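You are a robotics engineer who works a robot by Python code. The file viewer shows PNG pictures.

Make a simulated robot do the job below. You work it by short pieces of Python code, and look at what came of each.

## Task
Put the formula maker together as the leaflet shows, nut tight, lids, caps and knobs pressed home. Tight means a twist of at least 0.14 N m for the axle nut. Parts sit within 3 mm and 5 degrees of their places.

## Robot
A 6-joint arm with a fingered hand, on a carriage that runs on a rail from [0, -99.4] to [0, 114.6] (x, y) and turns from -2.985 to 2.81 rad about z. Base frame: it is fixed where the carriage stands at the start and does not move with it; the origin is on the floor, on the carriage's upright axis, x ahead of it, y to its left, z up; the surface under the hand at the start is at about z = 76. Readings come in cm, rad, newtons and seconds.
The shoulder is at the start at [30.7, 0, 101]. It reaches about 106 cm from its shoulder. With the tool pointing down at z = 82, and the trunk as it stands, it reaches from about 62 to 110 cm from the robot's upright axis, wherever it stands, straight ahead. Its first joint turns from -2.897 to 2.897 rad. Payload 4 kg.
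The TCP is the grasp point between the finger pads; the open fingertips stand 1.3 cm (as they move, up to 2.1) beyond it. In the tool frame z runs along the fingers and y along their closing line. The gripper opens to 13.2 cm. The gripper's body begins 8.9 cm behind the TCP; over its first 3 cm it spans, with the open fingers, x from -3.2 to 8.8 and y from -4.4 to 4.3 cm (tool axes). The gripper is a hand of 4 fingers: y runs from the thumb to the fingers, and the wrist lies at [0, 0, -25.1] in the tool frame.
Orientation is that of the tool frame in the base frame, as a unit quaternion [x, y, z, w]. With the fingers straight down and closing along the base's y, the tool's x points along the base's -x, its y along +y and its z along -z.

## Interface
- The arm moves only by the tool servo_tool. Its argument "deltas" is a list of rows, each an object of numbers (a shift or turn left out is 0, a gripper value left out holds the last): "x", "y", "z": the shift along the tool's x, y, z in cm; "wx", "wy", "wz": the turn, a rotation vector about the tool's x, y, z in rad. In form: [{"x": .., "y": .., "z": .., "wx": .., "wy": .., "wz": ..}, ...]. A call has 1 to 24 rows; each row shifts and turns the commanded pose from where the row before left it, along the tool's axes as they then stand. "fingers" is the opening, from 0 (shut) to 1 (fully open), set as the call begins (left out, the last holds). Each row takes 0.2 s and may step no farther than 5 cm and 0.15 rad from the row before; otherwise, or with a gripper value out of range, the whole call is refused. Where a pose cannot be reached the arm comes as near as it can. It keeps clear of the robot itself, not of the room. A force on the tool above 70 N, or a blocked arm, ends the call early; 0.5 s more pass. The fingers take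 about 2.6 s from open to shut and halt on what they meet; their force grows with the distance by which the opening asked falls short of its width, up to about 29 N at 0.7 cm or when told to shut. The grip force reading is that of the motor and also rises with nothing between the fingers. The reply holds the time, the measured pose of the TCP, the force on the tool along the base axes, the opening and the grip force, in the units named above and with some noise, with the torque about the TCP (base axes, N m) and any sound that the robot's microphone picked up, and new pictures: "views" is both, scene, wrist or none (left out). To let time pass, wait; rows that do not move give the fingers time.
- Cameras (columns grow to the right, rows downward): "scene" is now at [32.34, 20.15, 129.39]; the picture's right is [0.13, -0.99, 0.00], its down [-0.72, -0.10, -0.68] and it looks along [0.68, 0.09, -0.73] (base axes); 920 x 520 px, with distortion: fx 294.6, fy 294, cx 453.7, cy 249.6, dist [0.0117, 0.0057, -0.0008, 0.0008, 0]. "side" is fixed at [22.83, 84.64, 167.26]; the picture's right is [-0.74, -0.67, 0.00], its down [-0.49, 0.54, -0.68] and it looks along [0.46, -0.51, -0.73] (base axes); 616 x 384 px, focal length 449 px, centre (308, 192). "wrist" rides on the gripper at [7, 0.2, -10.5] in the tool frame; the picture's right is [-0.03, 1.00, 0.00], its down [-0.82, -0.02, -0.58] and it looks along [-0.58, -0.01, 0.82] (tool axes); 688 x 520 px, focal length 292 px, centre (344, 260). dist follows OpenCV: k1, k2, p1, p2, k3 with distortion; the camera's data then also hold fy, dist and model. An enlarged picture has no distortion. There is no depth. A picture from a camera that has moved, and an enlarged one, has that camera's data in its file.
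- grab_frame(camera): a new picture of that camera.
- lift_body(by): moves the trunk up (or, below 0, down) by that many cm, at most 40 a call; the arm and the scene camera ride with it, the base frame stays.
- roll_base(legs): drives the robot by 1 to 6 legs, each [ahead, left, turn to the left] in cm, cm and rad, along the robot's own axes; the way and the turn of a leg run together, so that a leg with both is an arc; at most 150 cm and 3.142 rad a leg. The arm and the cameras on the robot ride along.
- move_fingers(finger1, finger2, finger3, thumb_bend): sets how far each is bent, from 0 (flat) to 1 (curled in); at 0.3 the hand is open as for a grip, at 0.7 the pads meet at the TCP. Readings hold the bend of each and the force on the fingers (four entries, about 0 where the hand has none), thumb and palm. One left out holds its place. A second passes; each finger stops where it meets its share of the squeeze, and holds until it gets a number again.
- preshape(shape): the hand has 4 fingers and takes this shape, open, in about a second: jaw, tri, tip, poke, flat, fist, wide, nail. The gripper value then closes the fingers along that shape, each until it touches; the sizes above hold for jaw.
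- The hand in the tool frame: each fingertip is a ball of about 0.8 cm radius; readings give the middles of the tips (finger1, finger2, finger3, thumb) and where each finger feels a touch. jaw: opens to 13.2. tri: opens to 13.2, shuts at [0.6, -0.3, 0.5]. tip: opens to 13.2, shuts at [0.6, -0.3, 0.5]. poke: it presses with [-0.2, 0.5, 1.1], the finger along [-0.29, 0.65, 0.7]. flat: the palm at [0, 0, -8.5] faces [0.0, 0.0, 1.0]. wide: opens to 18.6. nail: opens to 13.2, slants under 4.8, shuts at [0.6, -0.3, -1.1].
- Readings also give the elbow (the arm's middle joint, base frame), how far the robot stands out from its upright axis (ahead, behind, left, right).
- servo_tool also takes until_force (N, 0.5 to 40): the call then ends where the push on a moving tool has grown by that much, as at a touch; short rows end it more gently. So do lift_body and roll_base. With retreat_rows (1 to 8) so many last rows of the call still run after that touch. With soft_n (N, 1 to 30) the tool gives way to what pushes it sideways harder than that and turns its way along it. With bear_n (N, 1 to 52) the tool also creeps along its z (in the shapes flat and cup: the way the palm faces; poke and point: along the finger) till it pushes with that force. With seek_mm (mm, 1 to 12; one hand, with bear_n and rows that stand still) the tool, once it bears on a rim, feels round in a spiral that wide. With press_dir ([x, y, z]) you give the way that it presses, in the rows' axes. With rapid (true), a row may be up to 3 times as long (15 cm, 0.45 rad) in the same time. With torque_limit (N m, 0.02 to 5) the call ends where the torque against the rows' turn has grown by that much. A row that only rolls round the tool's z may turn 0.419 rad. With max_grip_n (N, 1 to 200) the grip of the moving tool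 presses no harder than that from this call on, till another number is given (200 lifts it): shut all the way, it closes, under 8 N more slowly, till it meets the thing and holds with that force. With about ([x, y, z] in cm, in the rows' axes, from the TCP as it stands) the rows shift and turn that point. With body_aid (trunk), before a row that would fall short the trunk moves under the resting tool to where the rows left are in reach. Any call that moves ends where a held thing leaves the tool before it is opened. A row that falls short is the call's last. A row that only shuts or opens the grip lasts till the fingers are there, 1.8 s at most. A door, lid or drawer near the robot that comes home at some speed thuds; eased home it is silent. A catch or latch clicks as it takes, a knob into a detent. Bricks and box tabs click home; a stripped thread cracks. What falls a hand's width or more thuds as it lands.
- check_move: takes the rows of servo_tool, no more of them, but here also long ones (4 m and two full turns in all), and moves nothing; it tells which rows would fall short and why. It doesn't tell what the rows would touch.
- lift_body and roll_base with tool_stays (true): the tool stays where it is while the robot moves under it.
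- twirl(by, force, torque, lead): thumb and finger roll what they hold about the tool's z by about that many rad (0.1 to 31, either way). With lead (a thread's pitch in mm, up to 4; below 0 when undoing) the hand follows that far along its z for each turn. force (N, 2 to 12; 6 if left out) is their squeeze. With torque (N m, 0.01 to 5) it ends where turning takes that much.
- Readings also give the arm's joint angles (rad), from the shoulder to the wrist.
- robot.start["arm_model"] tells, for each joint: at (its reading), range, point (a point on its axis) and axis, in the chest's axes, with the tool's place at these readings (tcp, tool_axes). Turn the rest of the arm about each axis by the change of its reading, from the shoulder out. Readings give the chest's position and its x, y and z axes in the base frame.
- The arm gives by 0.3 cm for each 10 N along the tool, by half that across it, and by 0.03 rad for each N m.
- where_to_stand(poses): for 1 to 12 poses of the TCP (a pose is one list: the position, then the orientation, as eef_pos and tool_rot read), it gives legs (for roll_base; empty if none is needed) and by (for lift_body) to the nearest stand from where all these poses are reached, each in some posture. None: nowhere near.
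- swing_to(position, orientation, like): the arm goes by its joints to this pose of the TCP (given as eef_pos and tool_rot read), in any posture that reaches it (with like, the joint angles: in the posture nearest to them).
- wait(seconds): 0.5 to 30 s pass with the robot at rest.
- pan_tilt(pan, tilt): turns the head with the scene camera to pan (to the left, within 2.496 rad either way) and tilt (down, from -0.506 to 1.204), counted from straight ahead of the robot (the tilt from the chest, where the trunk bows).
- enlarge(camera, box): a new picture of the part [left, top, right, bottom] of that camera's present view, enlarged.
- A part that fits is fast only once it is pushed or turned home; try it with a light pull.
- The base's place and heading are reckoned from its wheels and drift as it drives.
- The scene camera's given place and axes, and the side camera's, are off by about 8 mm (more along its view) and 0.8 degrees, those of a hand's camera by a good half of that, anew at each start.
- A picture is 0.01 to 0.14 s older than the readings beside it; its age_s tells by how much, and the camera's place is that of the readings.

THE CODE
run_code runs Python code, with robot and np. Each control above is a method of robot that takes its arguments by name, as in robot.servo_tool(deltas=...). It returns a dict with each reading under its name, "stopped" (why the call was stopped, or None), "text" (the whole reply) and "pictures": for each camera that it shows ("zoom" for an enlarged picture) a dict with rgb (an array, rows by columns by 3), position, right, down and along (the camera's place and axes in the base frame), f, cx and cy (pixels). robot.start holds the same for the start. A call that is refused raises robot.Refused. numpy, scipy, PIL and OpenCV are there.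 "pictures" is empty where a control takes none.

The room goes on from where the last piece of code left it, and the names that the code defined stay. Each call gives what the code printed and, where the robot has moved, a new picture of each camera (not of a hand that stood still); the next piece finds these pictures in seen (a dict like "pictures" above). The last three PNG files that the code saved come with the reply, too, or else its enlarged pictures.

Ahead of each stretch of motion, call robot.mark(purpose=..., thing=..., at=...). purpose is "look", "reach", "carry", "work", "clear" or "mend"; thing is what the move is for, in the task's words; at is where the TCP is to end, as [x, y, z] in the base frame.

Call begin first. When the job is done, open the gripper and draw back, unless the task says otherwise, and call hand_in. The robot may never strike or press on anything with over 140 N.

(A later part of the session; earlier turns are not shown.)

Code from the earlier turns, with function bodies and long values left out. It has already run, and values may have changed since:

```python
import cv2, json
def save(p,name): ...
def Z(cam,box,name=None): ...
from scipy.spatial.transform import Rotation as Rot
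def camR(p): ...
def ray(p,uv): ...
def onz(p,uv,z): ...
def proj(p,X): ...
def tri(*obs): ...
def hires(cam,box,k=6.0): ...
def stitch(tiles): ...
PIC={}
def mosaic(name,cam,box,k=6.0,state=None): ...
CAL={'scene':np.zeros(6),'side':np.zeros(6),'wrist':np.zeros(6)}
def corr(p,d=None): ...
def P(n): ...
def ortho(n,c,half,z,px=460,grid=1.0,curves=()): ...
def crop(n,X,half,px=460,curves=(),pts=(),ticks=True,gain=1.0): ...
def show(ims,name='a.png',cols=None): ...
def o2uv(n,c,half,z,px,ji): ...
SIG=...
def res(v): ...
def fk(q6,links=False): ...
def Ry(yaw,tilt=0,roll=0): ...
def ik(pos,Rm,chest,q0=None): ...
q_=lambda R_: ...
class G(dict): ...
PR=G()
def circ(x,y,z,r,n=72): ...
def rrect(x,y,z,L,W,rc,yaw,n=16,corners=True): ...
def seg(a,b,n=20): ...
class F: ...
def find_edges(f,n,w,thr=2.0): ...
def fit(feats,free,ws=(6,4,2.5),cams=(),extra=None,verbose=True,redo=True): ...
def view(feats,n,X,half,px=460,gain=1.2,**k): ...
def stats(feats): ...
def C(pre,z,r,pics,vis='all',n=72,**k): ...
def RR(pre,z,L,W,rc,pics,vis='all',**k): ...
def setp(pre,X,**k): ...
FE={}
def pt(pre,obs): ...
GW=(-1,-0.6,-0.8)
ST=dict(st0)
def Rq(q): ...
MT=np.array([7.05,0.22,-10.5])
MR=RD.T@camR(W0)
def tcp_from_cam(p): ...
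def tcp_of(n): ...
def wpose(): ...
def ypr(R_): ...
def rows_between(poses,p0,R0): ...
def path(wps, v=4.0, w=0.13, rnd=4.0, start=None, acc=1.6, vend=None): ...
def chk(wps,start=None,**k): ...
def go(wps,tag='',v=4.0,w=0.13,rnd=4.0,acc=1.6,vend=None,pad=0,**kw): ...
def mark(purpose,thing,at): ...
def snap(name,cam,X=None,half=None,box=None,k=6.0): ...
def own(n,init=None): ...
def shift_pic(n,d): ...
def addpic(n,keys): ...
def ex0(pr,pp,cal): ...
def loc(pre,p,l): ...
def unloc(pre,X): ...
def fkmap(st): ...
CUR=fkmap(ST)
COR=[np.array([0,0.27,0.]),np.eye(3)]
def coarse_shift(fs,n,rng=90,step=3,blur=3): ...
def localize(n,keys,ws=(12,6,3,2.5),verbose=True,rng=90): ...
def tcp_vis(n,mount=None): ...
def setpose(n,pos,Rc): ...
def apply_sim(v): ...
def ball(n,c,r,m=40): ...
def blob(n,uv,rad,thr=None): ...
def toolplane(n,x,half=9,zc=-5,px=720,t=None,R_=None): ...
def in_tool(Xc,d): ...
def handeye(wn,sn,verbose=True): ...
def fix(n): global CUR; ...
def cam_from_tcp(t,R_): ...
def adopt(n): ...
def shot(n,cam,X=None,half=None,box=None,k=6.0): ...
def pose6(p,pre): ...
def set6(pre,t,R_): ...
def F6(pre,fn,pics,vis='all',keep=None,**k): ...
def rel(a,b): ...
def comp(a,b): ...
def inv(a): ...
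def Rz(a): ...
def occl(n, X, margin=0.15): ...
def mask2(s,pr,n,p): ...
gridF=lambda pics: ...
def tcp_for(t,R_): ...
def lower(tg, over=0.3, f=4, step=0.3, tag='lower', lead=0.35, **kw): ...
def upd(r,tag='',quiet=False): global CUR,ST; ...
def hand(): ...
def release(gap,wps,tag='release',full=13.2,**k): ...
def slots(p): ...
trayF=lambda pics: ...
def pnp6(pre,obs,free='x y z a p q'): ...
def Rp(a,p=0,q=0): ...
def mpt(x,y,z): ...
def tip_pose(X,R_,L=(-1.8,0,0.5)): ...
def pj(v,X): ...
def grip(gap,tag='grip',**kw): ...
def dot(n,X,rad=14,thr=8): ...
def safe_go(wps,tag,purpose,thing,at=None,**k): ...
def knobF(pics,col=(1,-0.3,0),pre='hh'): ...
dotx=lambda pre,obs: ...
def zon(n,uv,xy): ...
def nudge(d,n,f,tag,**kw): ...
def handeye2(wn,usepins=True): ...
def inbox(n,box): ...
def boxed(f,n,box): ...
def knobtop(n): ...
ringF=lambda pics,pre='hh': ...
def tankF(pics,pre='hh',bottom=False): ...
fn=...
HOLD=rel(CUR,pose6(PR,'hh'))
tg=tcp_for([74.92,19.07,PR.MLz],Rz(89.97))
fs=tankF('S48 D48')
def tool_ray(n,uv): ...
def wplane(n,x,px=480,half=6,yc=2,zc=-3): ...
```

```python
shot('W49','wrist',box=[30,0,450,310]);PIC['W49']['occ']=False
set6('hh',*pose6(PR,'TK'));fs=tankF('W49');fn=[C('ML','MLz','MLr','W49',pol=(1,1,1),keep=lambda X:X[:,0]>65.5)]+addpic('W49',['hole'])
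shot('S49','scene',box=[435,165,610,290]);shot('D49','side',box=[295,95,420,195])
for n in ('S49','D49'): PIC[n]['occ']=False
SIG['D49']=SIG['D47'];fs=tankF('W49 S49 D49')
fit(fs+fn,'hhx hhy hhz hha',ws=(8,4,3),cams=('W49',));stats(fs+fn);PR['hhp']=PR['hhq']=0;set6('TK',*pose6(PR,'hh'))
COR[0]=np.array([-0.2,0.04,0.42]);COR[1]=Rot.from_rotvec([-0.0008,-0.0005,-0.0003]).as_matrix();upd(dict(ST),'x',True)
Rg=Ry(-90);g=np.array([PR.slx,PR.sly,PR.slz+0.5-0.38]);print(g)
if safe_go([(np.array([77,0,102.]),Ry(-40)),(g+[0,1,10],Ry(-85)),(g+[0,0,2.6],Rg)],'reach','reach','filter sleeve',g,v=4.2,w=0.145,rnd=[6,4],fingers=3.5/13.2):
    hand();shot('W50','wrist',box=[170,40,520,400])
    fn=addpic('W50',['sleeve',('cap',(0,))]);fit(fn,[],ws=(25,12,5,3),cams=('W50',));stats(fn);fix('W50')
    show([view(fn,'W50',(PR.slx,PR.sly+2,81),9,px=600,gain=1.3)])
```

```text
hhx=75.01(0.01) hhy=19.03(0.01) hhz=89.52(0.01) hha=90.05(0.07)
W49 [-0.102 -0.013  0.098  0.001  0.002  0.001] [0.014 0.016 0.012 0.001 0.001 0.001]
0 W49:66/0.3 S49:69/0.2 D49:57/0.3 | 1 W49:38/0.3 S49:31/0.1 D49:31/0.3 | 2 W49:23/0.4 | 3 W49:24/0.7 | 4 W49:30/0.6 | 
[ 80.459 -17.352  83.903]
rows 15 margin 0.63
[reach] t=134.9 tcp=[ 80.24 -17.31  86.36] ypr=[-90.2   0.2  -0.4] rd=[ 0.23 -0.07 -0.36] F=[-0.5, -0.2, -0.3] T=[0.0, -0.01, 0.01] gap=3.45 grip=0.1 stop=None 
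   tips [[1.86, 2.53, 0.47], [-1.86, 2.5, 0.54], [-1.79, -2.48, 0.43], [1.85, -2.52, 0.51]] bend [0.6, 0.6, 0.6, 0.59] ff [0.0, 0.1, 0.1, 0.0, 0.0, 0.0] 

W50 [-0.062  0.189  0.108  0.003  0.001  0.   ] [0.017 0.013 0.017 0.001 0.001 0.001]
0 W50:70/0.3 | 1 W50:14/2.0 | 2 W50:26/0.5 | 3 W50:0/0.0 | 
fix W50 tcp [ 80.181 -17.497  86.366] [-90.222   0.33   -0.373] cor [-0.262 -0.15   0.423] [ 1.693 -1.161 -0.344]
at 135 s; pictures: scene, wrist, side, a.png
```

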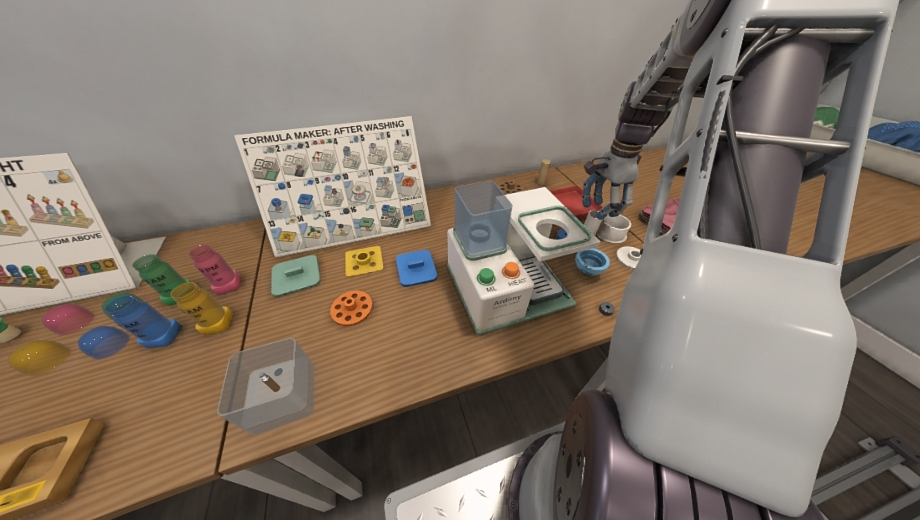

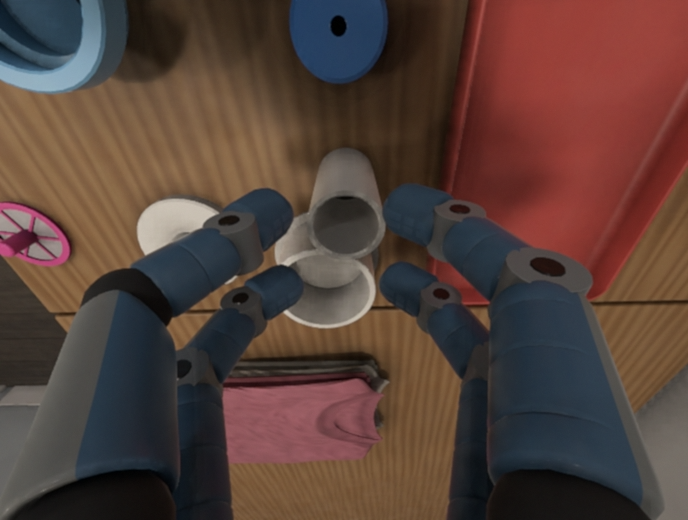

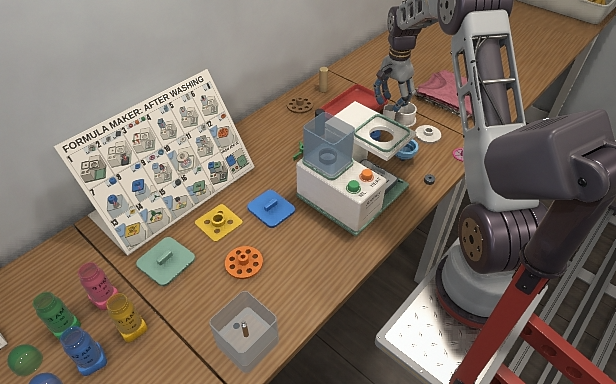

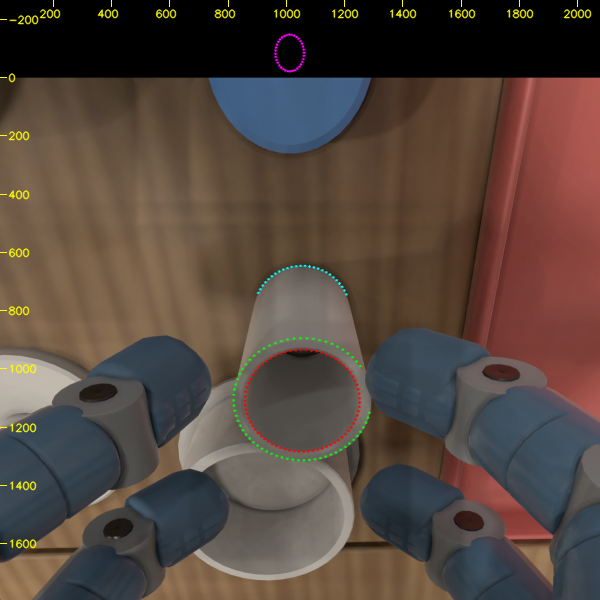

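```python
TGT=[None];ALPHA=0.35
def base():
    # best guess of the commanded pose, in the map
    if TGT[0] is None: return CUR
    p,R_=TGT[0];e=CUR[0]-p
    if np.linalg.norm(e)>0.6: return CUR
    w=Rot.from_matrix(CUR[1]@R_.T).as_rotvec();return p+ALPHA*e,Rot.from_rotvec(ALPHA*w).as_matrix()@R_
def run(poses,tag,pad=0,pre=0,**kw):
    rows=[{'x':0.0}]*pre+rows_between(poses,*base())+[{'x':0.0}]*pad
    nch=int(np.ceil(len(rows)/24)); k=int(np.ceil(len(rows)/nch))
    for i in range(0,len(rows),k):
        r=upd(robot.servo_tool(deltas=rows[i:i+k],**kw),tag)
        if r['stopped']: break
    TGT[0]=None if r['stopped'] else poses[-1]
    if not r['stopped']: print('   err',np.round(CUR[0]-poses[-1][0],2))
    return r
def go(wps,tag='',v=4.0,w=0.13,rnd=4.0,acc=1.6,vend=None,pad=0,**kw):
    return run(path(wps,v,w,rnd,acc=acc,vend=vend,start=base()),tag,pad,**kw)
def lower(tg,over=0.3,f=4,step=0.3,tag='lower',lead=0.35,**kw):
    p0,R0=base();t,R_=tg;dz=p0[2]-t[2];mid=np.array([t[0],t[1],p0[2]-min(lead*dz,1.5)])
    n0=max(1,int(np.ceil(np.linalg.norm(mid-p0)/max(step,0.5))));from scipy.spatial.transform import Slerp
    sl=Slerp([0,1],Rot.from_matrix([R0,R_]));poses=[(p0+(mid-p0)*(i+1)/n0,sl((i+1)/n0).as_matrix()) for i in range(n0)]
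    n=int(np.ceil((mid[2]-t[2]+over)/step));poses+=[(np.array([t[0],t[1],mid[2]-(mid[2]-t[2]+over)*(i+1)/n]),R_) for i in range(n)]
    return run(poses,tag,until_force=f,**kw)
def nudge(d,n,f,tag,**kw):
    p0,R0=base();return run([(p0+np.array(d,float)*(i+1)/n,R0) for i in range(n)],tag,until_force=f,**kw)
def fix(n,quiet=False):
    global CUR
    t,R_=tcp_vis(n);a,b=fkmap(PIC[n]['state']);old=COR[0].copy();COR[0]=t-a;COR[1]=R_@b.T;a,b=fkmap(ST);CUR=(a+COR[0],COR[1]@b)
    if TGT[0] is not None: TGT[0]=(TGT[0][0]+0.6*(COR[0]-old),TGT[0][1])
    if not quiet: print('fix',n,'tcp',np.round(t,2),np.round(ypr(R_),1),'cor',np.round(COR[0],2),np.round(Rot.from_matrix(COR[1]).as_rotvec()*1000,1))
TGT[0]=(g+[0,0,2.6]+0.6*np.array([-0.06,-0.19,0]),Rg)
mark('reach','filter sleeve',g);go([(g+[0,0,1.7],Rg),(g,Rg)],'down',v=0.9,acc=0.6,rnd=0.5)
shot('W51','wrist',box=[280,130,410,300]);PIC['W51']['occ']=False
slF=lambda pics,pre='hh':[F6(pre,lambda p:circ(0,0,p.slz-p.slb,p.slri),pics,pol=(1,1,1)),F6(pre,lambda p:circ(0,0,0,p.slro),pics,'near',pol=(0,-0.5,-1))]
set6('hh',[PR.slx,PR.sly,PR.slb],np.eye(3));fs=slF('W51');fit(fs,'hhx hhy hhz',ws=(20,10,4,3));stats(fs);print(rel(CUR,pose6(PR,'hh'))[0],PR.slz-PR.slb)
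show([view(fs,'W51',(PR.slx,PR.sly,82),4.5,px=400,gain=1.3)])
```

```text
[down] t=136.2 tcp=[ 80.28 -17.45  83.87] ypr=[-90.3   0.1   0.3] rd=[ 0.24  0.15 -0.41] F=[0.2, -0.5, 0.0] T=[0.01, 0.04, -0.02] gap=3.45 grip=0.0 stop=None 
   err [-0.18 -0.1  -0.04]
hhx=80.47(0.00) hhy=-17.46(0.01) hhz=76.63(0.01)
0 W51:70/0.3 | 1 W51:27/1.3 | 
[-0.02   0.153  7.233] 7.209707010290032
at 136 s; pictures: scene, wrist, side, a.png
```

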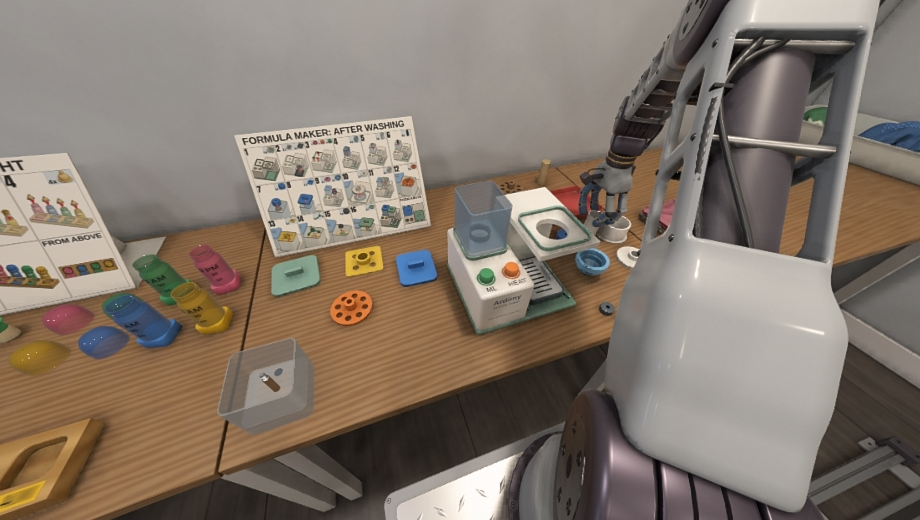

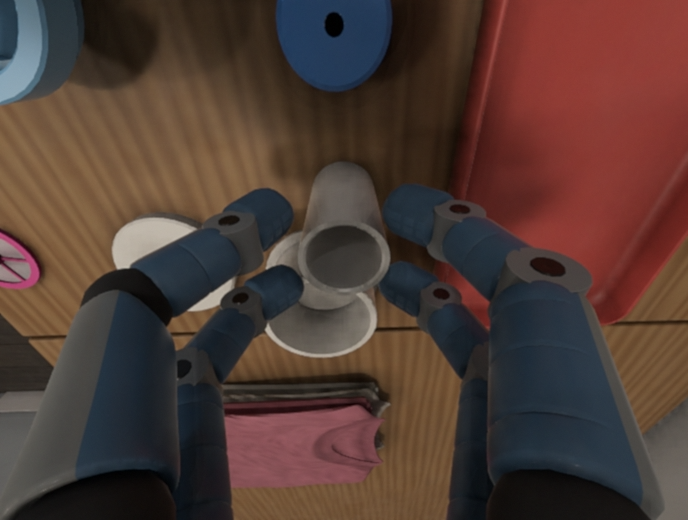

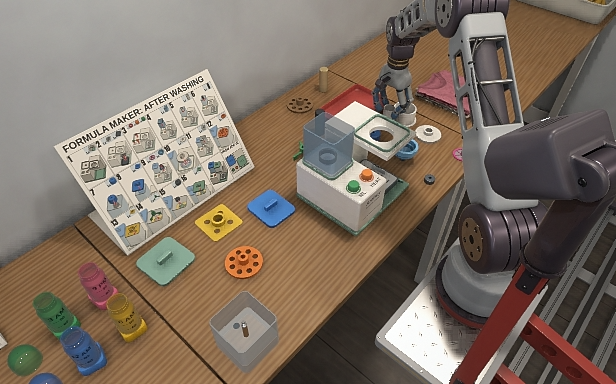

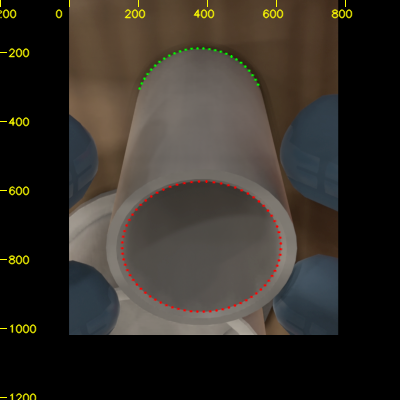

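```python
import inspect
mark('reach','white sleeve',[80.45,-17.4,83.9])
TGT[0]=None
r=upd(robot.servo_tool(deltas=[{'y':0.12},{'x':0.0},{'x':0.0},{'x':0.0},{'x':0.0},{'x':0.0}],fingers=1.6/13.2,max_grip_n=12),'grip');hand()
shot('W52','wrist',box=[150,120,540,420]);shot('S52','scene',X=[80.46,-17.35,80],half=9)
set6('hh',[PR['slx'],PR['sly'],PR['slb']],np.eye(3))
fs=slF(['W52','S52'])
show([view(fs,'W52',[80.46,-17.35,81],6,px=600),view(fs,'S52',[80.46,-17.35,80],8,px=600)])
```

```text
[grip] t=137.5 tcp=[ 80.36 -17.43  83.76] ypr=[-90.2   0.2   0.1] rd=[ 0.28  0.16 -0.4 ] F=[0.2, 0.1, 0.8] T=[0.02, 0.02, -0.02] gap=2.10 grip=11.6 stop=None mean force: [0.13, -0.28, -0.06]
   tips [[1.77, 1.47, 0.47], [-1.77, 1.53, 0.39], [-1.73, -1.68, 0.41], [1.89, -1.41, 0.32]] bend [0.66, 0.67, 0.65, 0.64] ff [10.6, 8.7, 10.3, 0.0, 7.3, 0.0] [[1.42, 1.19, 0.38], [-1.37, 1.18, 0.4], [-1.39, -1.31, 0.43], [1.45, -1.18, 0.36]]
at 138 s; pictures: scene, wrist, side, a.png
```

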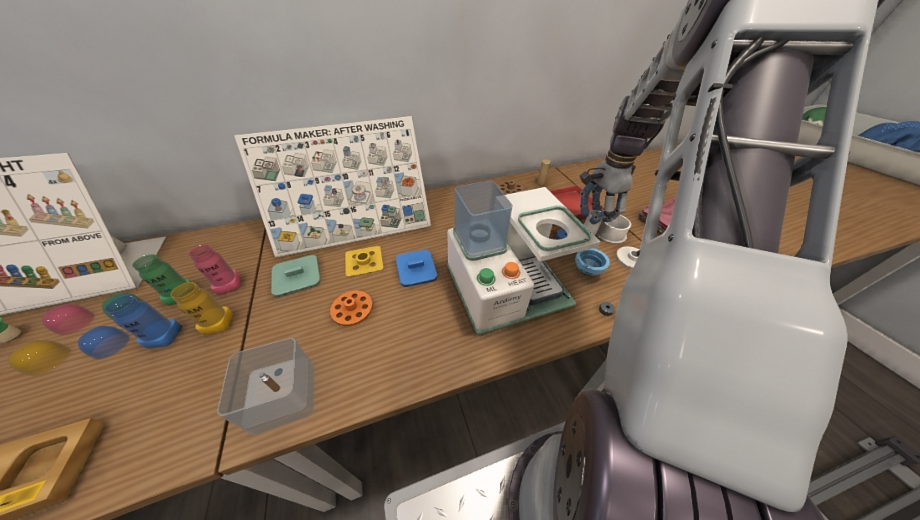

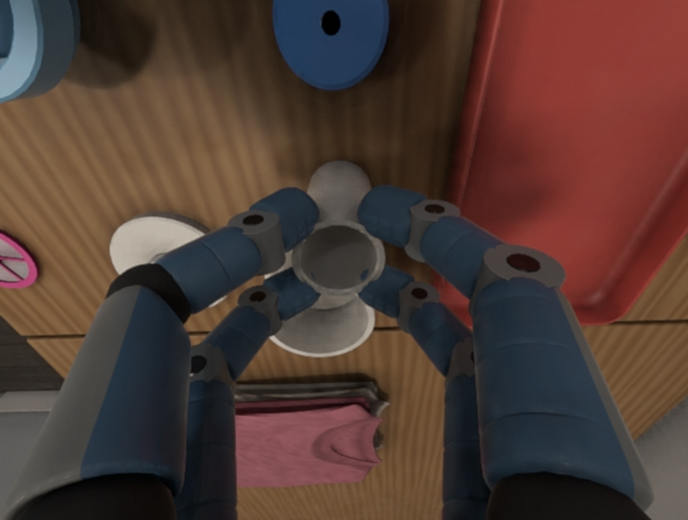

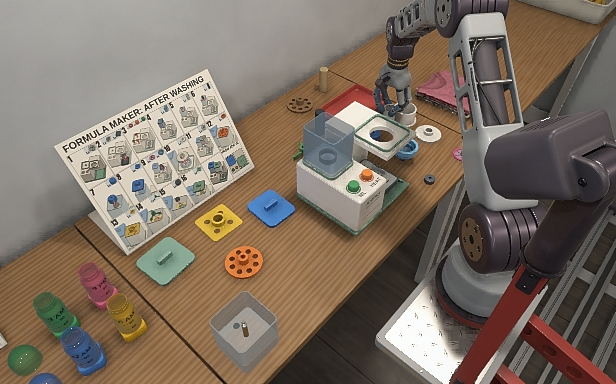

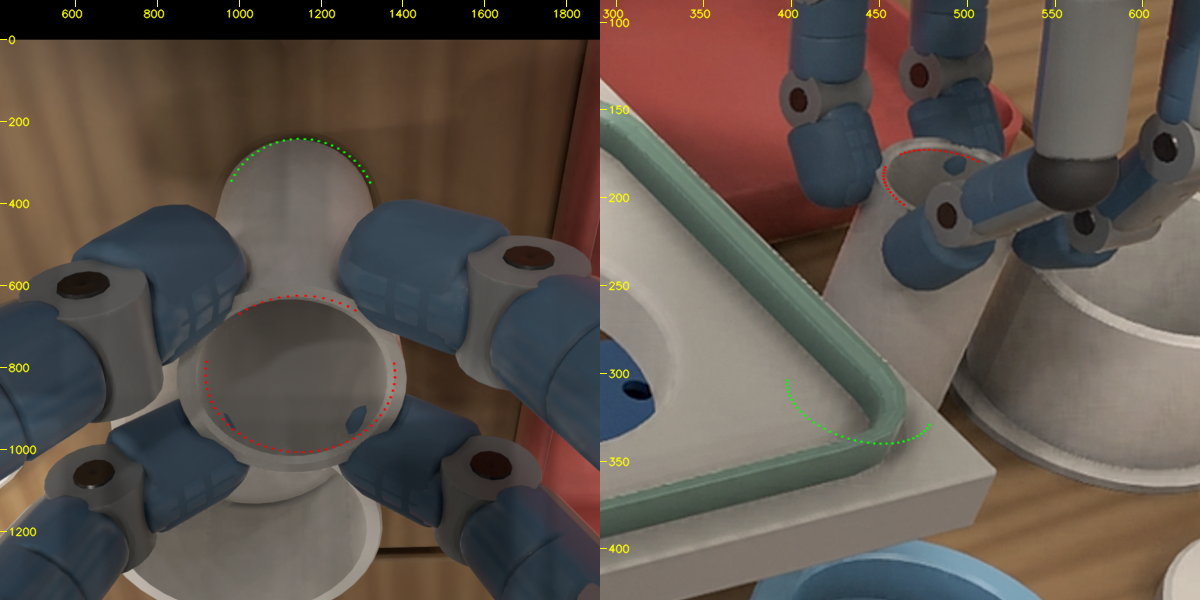

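```python
fit(slF(['W52']),'hhx hhy',ws=(10,5,3));
HOLD=rel(CUR,pose6(PR,'hh'));print(np.round(HOLD[0],2))
R90=Ry(-90)
tg=tcp_for([PR['TKx'],PR['TKy'],101.6],np.eye(3));print(tg[0],ypr(tg[1]))
r=safe_go([([80.4,-17.4,97],R90),([78.5,-4,109.6],R90),([tg[0][0],tg[0][1],109.3],R90)],'carry','carry','white sleeve',at=[75.0,19.0,99.1],rnd=6)
hand()
shot('W53','wrist',box=[150,60,540,420]);shot('S53','scene',box=[435,125,530,290]);shot('D53','side',box=[295,55,370,195]);SIG['D53']=SIG['D47']
show([crop('W53',[75,19,96],9,px=560),crop('S53',[75,19,100],12,px=560)])
```

```text
hhx=80.34(0.01) hhy=-17.36(0.00)
[ 0.05 -0.04  7.19]
[ 75.035  18.956 108.791] [-90.226   0.216   0.125]
rows 17 margin 0.73
[carry] t=141.4 tcp=[ 75.04  19.13 109.16] ypr=[-90.2  -0.   -0.3] rd=[ 0.34  0.14 -0.31] F=[0.1, -0.7, 0.2] T=[0.01, 0.02, 0.01] gap=1.99 grip=11.9 stop=None 
   err [ 0.01  0.17 -0.14]
   tips [[1.77, 1.47, 0.47], [-1.77, 1.53, 0.39], [-1.73, -1.68, 0.41], [1.89, -1.41, 0.32]] bend [0.66, 0.67, 0.66, 0.65] ff [11.6, 10.0, 11.4, 0.0, 8.1, 0.1] [[1.41, 1.2, 0.41], [-1.35, 1.28, 0.36], [-1.47, -1.23, 0.37], [1.37, -1.12, 0.36]]
at 141 s; pictures: scene, wrist, side, a.png
```

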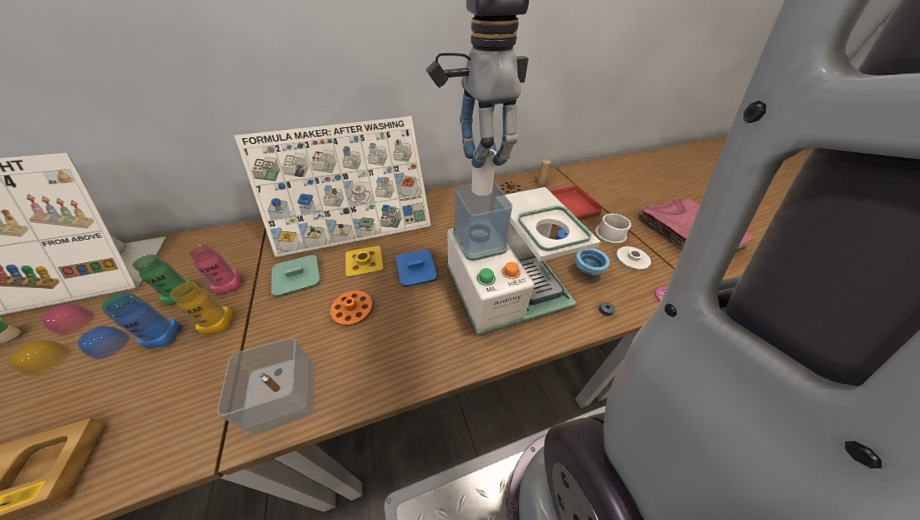

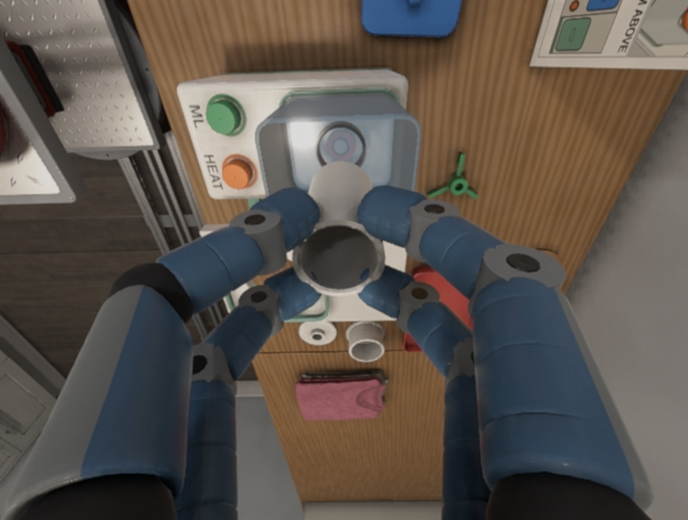

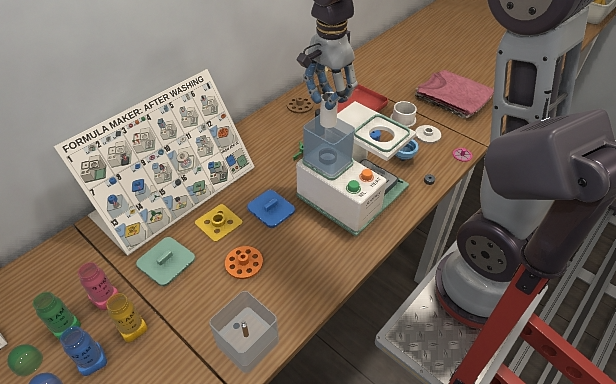

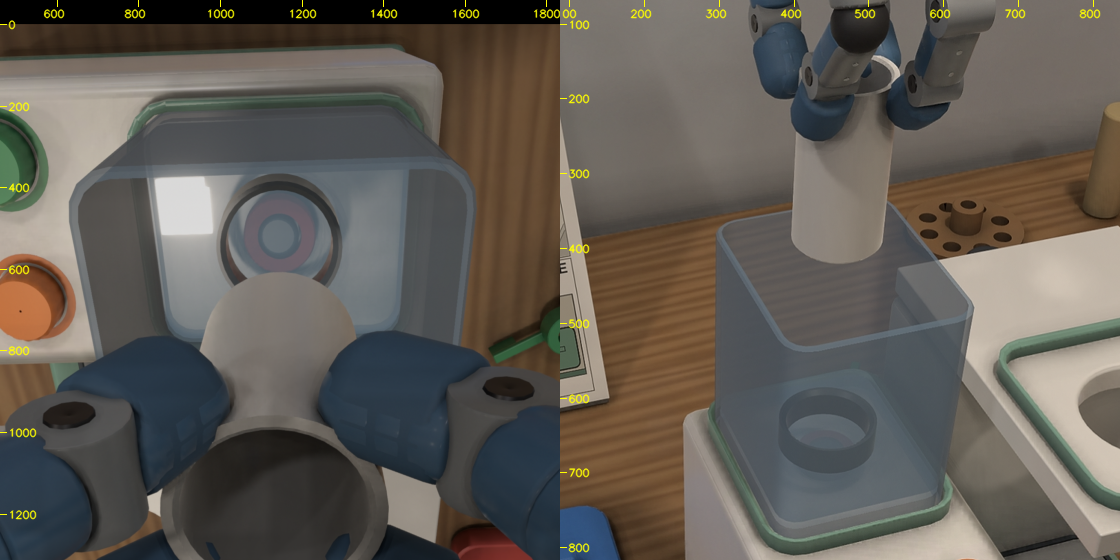

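```python
FE['TK']=tankF([],'TK')
fs=localize('W53',['TK'],ws=(10,5,3),rng=40);fix('W53')
set6('hh',*comp(CUR,HOLD));print(np.round(pose6(PR,'hh')[0],2))
fs2=localize('S53',['TK'],ws=(10,5,3),rng=40)
f=slF(['W53','S53'])
fit(f,'hhx hhy hhz hhp hhq',ws=(10,5,3));stats(f)
show([view(fs+f,'W53',[75,19,97],8,px=600),view(fs2+f,'S53',[75,19,100],11,px=600)])
```

```text
coarse 1.2906966946624583 -7 8

W53 [ 0.065 -0.083 -0.09  -0.001  0.001  0.   ] [0.021 0.026 0.018 0.001 0.001 0.001]
0 W53:29/0.2 | 1 W53:21/0.6 | 
fix W53 tcp [ 75.12  19.24 109.2 ] [-90.2  -0.1  -0.2] cor [-0.19 -0.04  0.46] [ 0.5 -1.8 -0.2]
[ 75.05  19.27 102.01]
coarse 1.6362734307478737 -1 -1

S53 [-0.002  0.007  0.003  0.     0.    -0.   ] [0.027 0.026 0.045 0.    0.    0.001]
0 S53:67/0.1 | 1 S53:31/0.2 | 
hhx=75.13(0.01) hhy=19.26(0.01) hhz=102.12(0.01) hhp=-0.29(0.10) hhq=-0.46(0.06)
0 W53:56/0.3 S53:9/0.3 | 1 W53:15/0.2 S53:33/0.4 |
at 141 s; pictures: a.png
```

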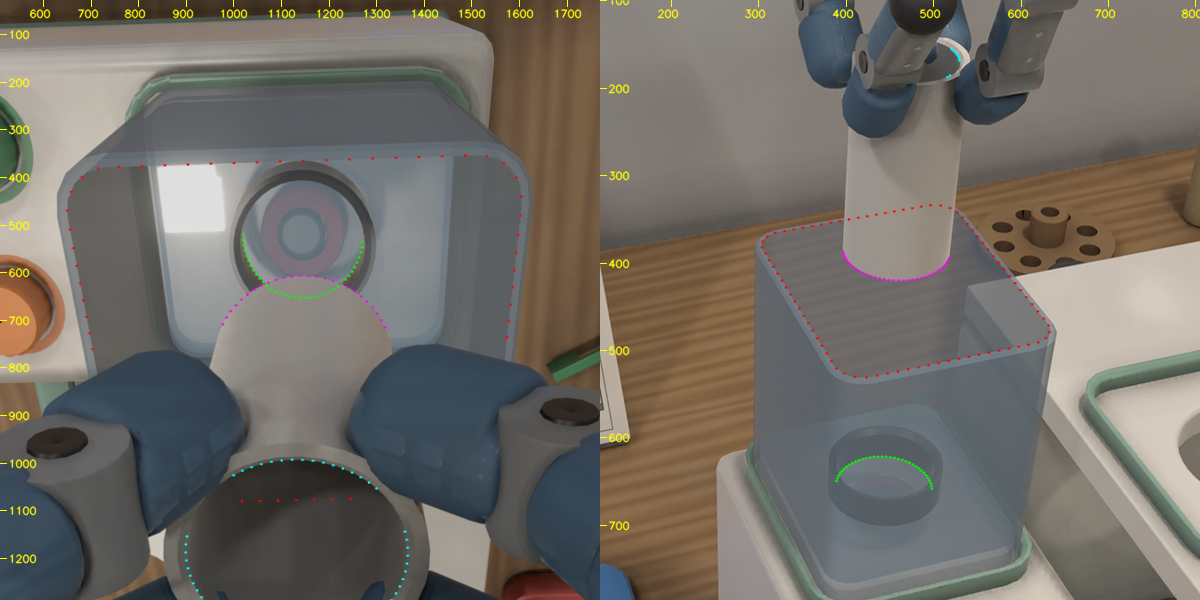

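```python
HOLD=rel(CUR,pose6(PR,'hh'));print(np.round(HOLD[0],2),np.round(Rot.from_matrix(HOLD[1]@np.eye(3)).as_rotvec(),3))
tg=tcp_for([PR['TKx'],PR['TKy'],92.7],np.eye(3));print(tg[0],ypr(tg[1]))
mark('carry','white sleeve',[75.0,19.0,98.9])
r=go([(tg[0]+[0,0,5],tg[1]),tg],'down',v=2.5,rnd=2,vend=0.4)
hand()
shot('W54','wrist',box=[150,60,540,420]);shot('S54','scene',box=[435,125,530,290]);shot('D54','side',box=[295,55,370,195]);SIG['D54']=SIG['D47']
fs=localize('W54',['TK'],ws=(10,5,3),rng=30);fix('W54')
set6('hh',*comp(CUR,HOLD));print(np.round(pose6(PR,'hh')[0],2))
fs2=localize('S54',['TK'],ws=(10,5,3),rng=0)
f=slF(['W54','S54'])
show([view(fs+f,'W54',[75,19,95],6,px=600),view(fs2+f,'S54',[75,19,96],8,px=600)])
```

```text
[0.04 0.04 7.08] [ 2.218  2.209 -0.003]
[75.033 18.944 99.78 ] [-90.225   0.358  -0.521]
[down] t=143.2 tcp=[75.12 18.99 99.61] ypr=[-90.2   0.1  -0.7] rd=[ 0.14  0.   -0.33] F=[0.2, -0.7, -0.6] T=[0.0, 0.03, -0.04] gap=1.99 grip=11.5 stop=None 
   err [ 0.09  0.05 -0.17]
   tips [[1.77, 1.47, 0.47], [-1.77, 1.53, 0.39], [-1.73, -1.68, 0.41], [1.92, -1.35, 0.39]] bend [0.66, 0.66, 0.66, 0.65] ff [12.4, 10.0, 12.2, 0.0, 8.2, 0.1] [[1.38, 1.26, 0.39], [-1.39, 1.15, 0.44], [-1.57, -1.22, 0.41], [1.45, -1.17, 0.41]]
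coarse 1.1170921625286545 3 15

W54 [-0.03  -0.124 -0.005  0.    -0.    -0.   ] [0.018 0.023 0.013 0.002 0.001 0.001]
0 W54:15/0.0 | 1 W54:2/1.9 | 
fix W54 tcp [75.09 19.1  99.54] [-90.2   0.1  -0.7] cor [-0.22  0.06  0.39] [ 0.7 -1.5 -0.2]
[75.05 19.15 92.46]

S54 [-0.004  0.008 -0.    -0.    -0.    -0.   ] [0.027 0.026 0.048 0.    0.    0.001]
0 S54:52/0.1 | 1 S54:8/0.4 |
at 143 s; pictures: scene, wrist, side, a.png
```

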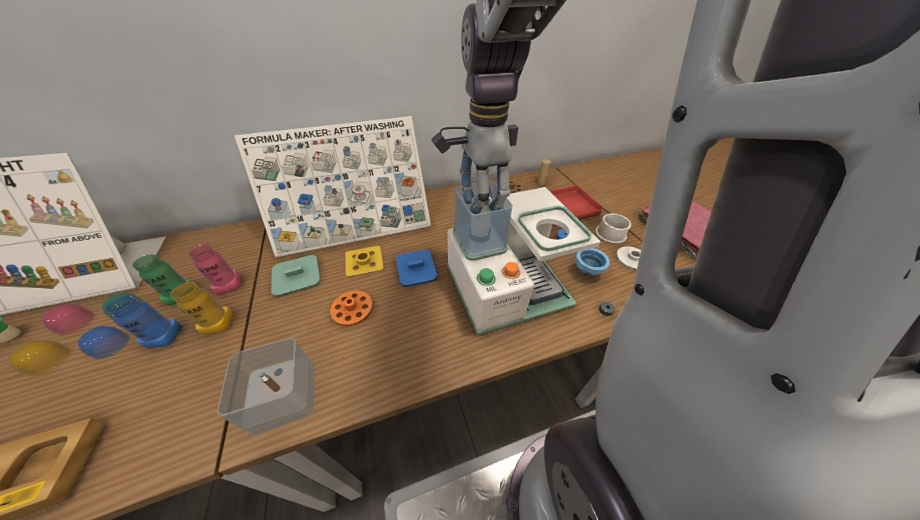

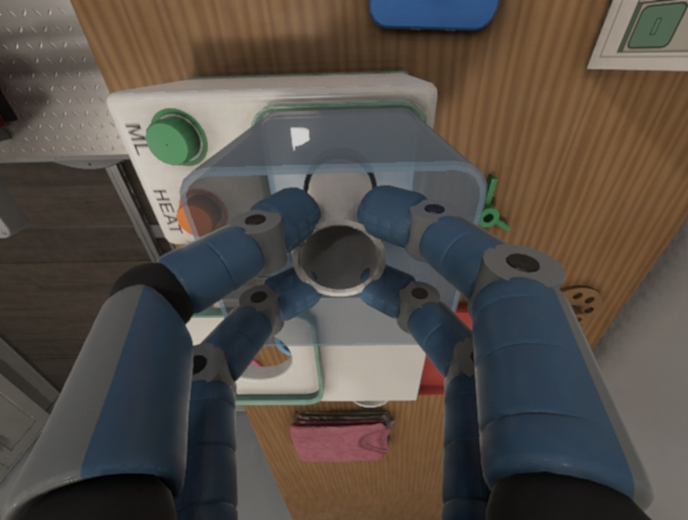

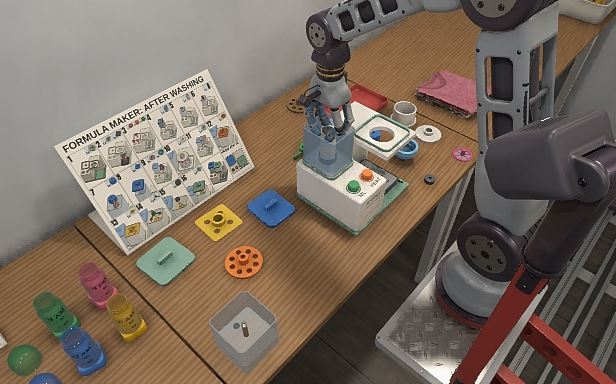

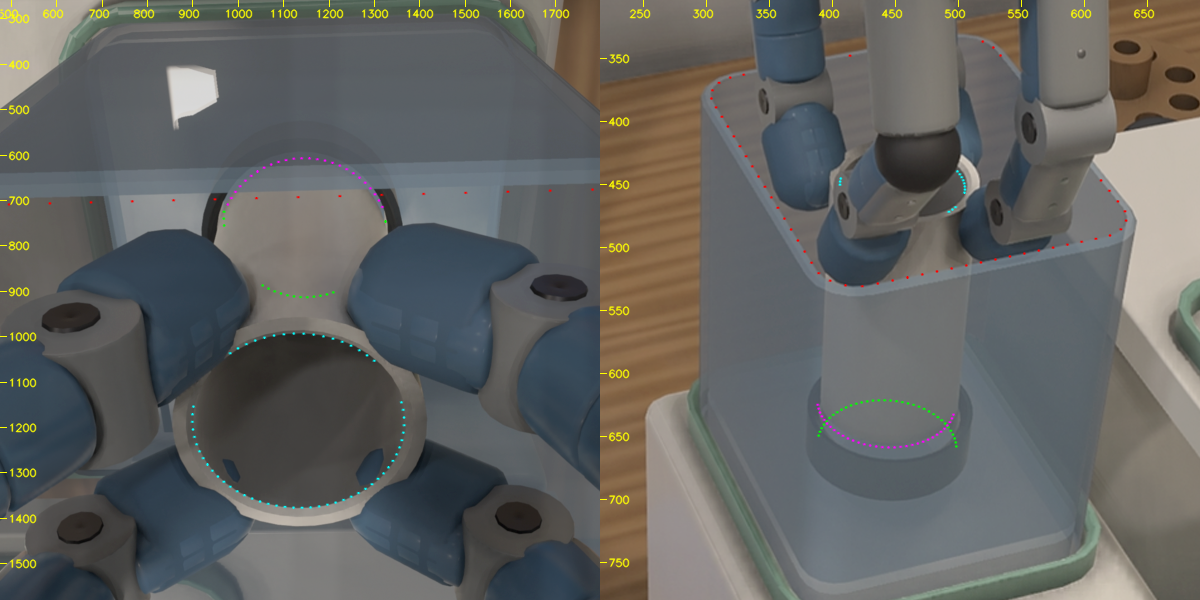

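```python
def stretch(im,lo=1,hi=99):
    a,b=np.percentile(im,[lo,hi]);return np.clip((im.astype(float)-a)/(b-a)*255,0,255).astype(np.uint8)
col=lambda r,z:circ(PR['TKx'],PR['TKy'],z,r)[0]
sb=circ(PR['hhx'],PR['hhy'],PR['hhz'],1.9,36)[0]
ims=[]
for n in ['W54','S54','D54']:
    ims.append(stretch(crop(n,[75,19,92.2],3,px=440,ticks=False)))
for n in ['W54','S54','D54']:
    ims.append(stretch(crop(n,[75,19,92.2],3,px=440,ticks=False,curves=[col(2.3,92.06)[::2],col(1.96,92.06)[::2],sb])))
show(ims,cols=3)
```

```text
at 143 s; pictures: a.png
```

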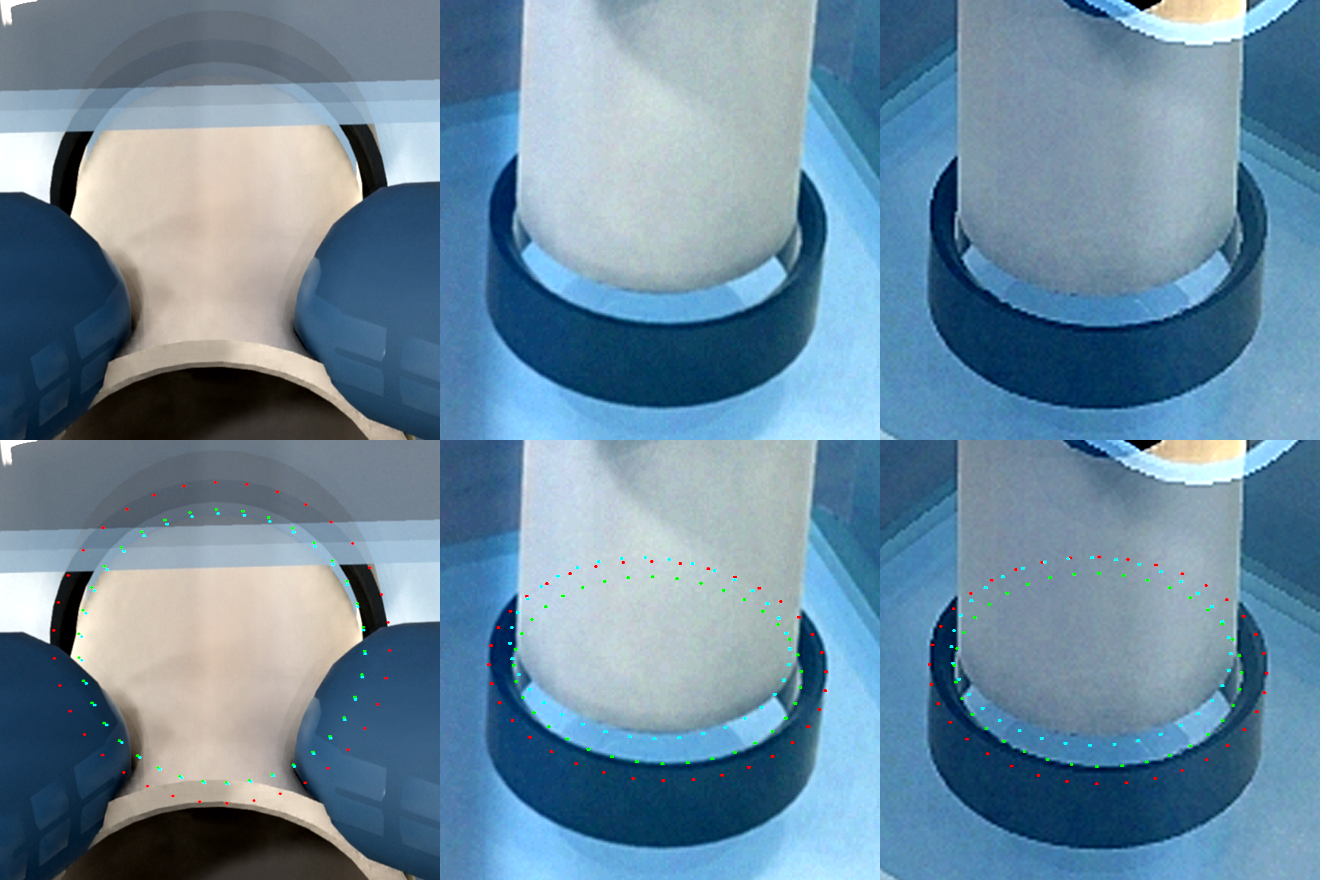

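```python
TGT[0]=None
r=nudge([0,0,-1.0],5,3,'in');hand()
shot('W55','wrist',box=[150,60,540,420]);shot('S55','scene',box=[435,125,530,290]);shot('D55','side',box=[295,55,370,195]);SIG['D55']=SIG['D47']
show([stretch(crop(n,[75,19,92.2],3,px=440,ticks=False)) for n in ['W55','S55','D55']]+[crop(n,[75,19,100.6],7,px=440,ticks=False,gain=1.3) for n in ['W55','S55','D55']],cols=3)
```

```text
[in] t=144.7 tcp=[75.08 19.01 98.7 ] ypr=[-90.1   0.1  -0.7] rd=[ 0.2  -0.07 -0.28] F=[0.6, 0.5, 0.5] T=[-0.01, -0.03, 0.01] gap=1.99 grip=12.5 stop=None 
   err [-0.01 -0.09  0.15]
   tips [[1.77, 1.47, 0.47], [-1.77, 1.53, 0.39], [-1.73, -1.68, 0.41], [1.92, -1.35, 0.39]] bend [0.66, 0.66, 0.66, 0.65] ff [12.5, 10.1, 12.0, 0.0, 8.4, 0.1] [[1.31, 1.23, 0.37], [-1.42, 1.23, 0.34], [-1.42, -1.24, 0.36], [1.46, -1.09, 0.31]]
at 145 s; pictures: scene, wrist, side, a.png
```

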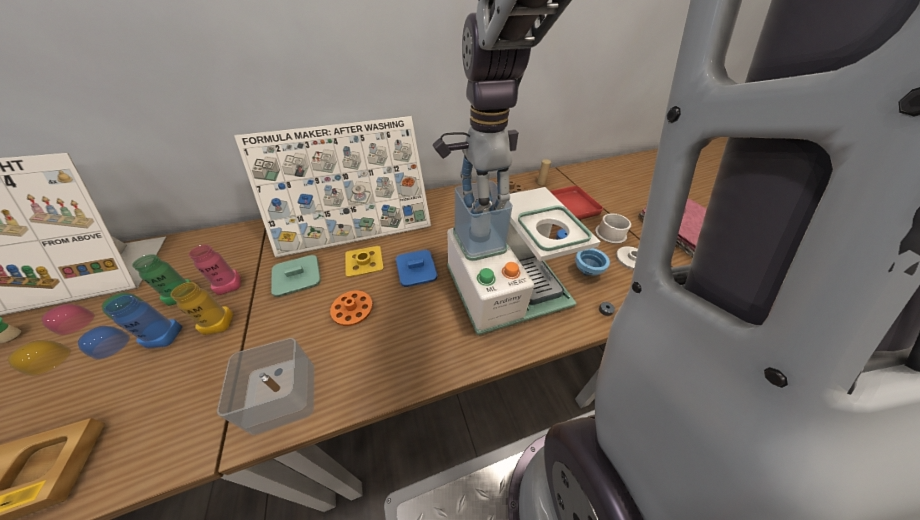

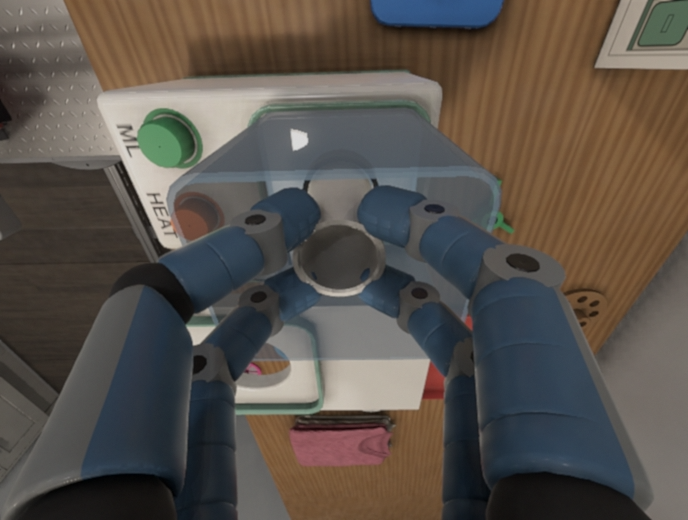

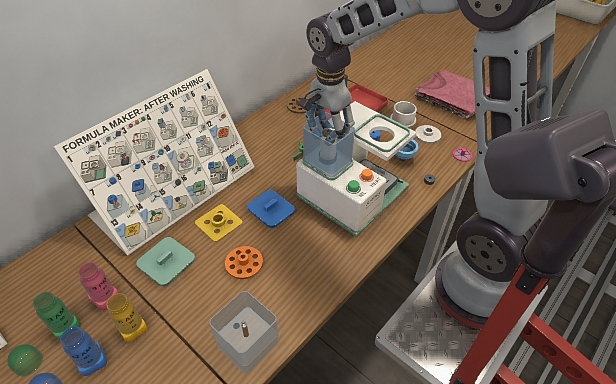

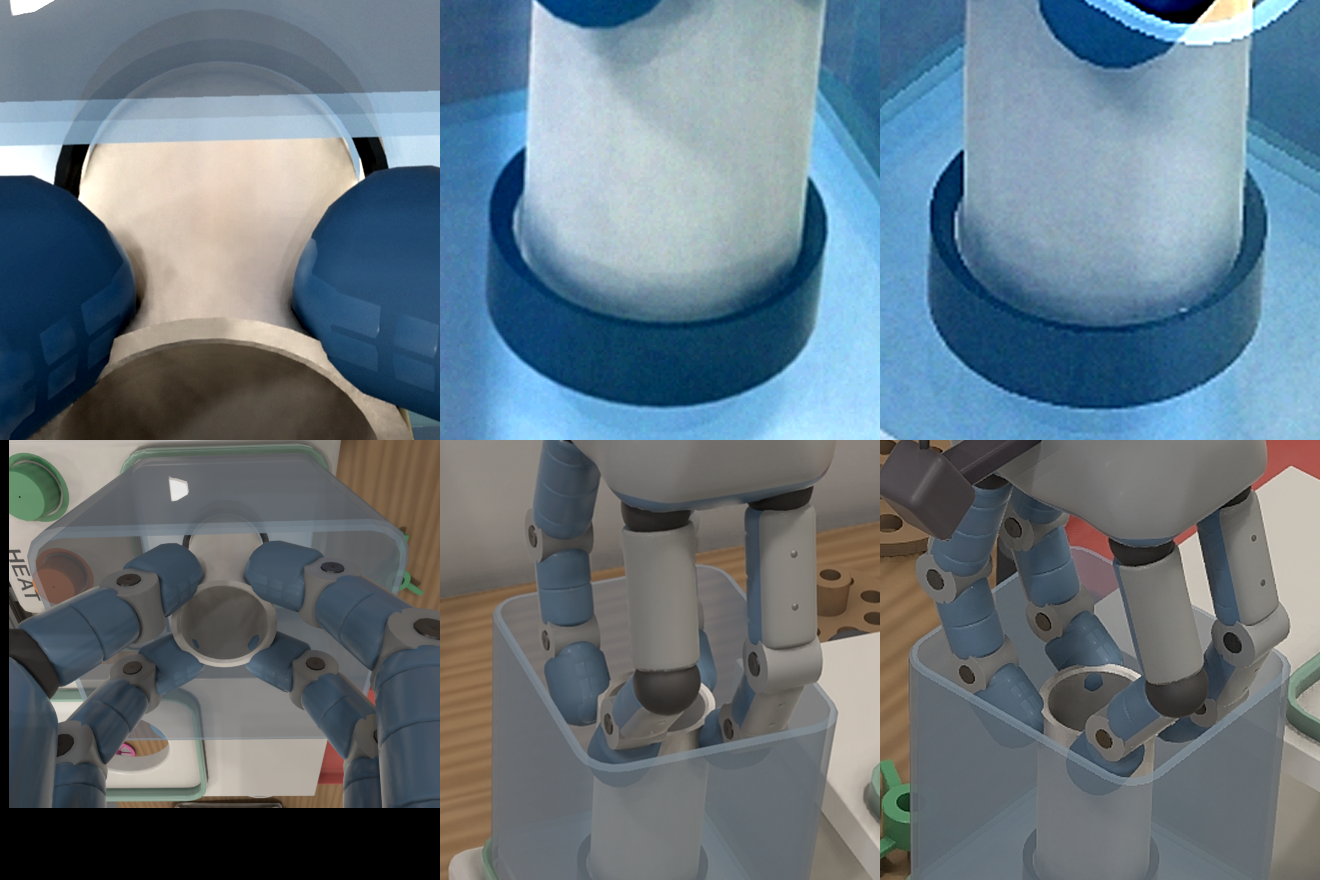

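```python
mark('clear','white sleeve',CUR[0])
r=upd(robot.servo_tool(deltas=[{'x':0.0}]*2,fingers=2.75/13.2),'open');hand()
shot('W56','wrist',box=[150,60,540,420]);shot('S56','scene',box=[435,125,530,290]);shot('D56','side',box=[295,55,370,195]);SIG['D56']=SIG['D47']
show([stretch(crop(n,[75,19,92.2],3,px=440,ticks=False)) for n in ['W56','S56','D56']]+[crop(n,[75,19,99],5,px=440,ticks=False,gain=1.3,curves=[circ(75.01,19.03,98.08,1.59,36)[0]]) for n in ['W56','S56','D56']],cols=3)
```

```text
[open] t=146.5 tcp=[75.09 19.01 98.74] ypr=[-90.1   0.1  -0.6] rd=[ 0.19 -0.07 -0.29] F=[0.4, -0.3, -0.4] T=[-0.01, -0.02, 0.02] gap=2.85 grip=0.0 stop=None mean force: [-0.37, 0.04, 0.07]
   tips [[1.8, 1.78, 0.33], [-1.75, 1.8, 0.44], [-1.81, -1.8, 0.34], [1.91, -1.85, 0.24]] bend [0.64, 0.64, 0.64, 0.62] ff [1.2, 0.6, 0.9, 0.0, 0.1, 0.0] [[1.71, 4.74, -1.68], [-1.73, 4.68, -1.71], [-1.76, -4.7, -1.7], None]
at 146 s; pictures: scene, wrist, side, a.png
```

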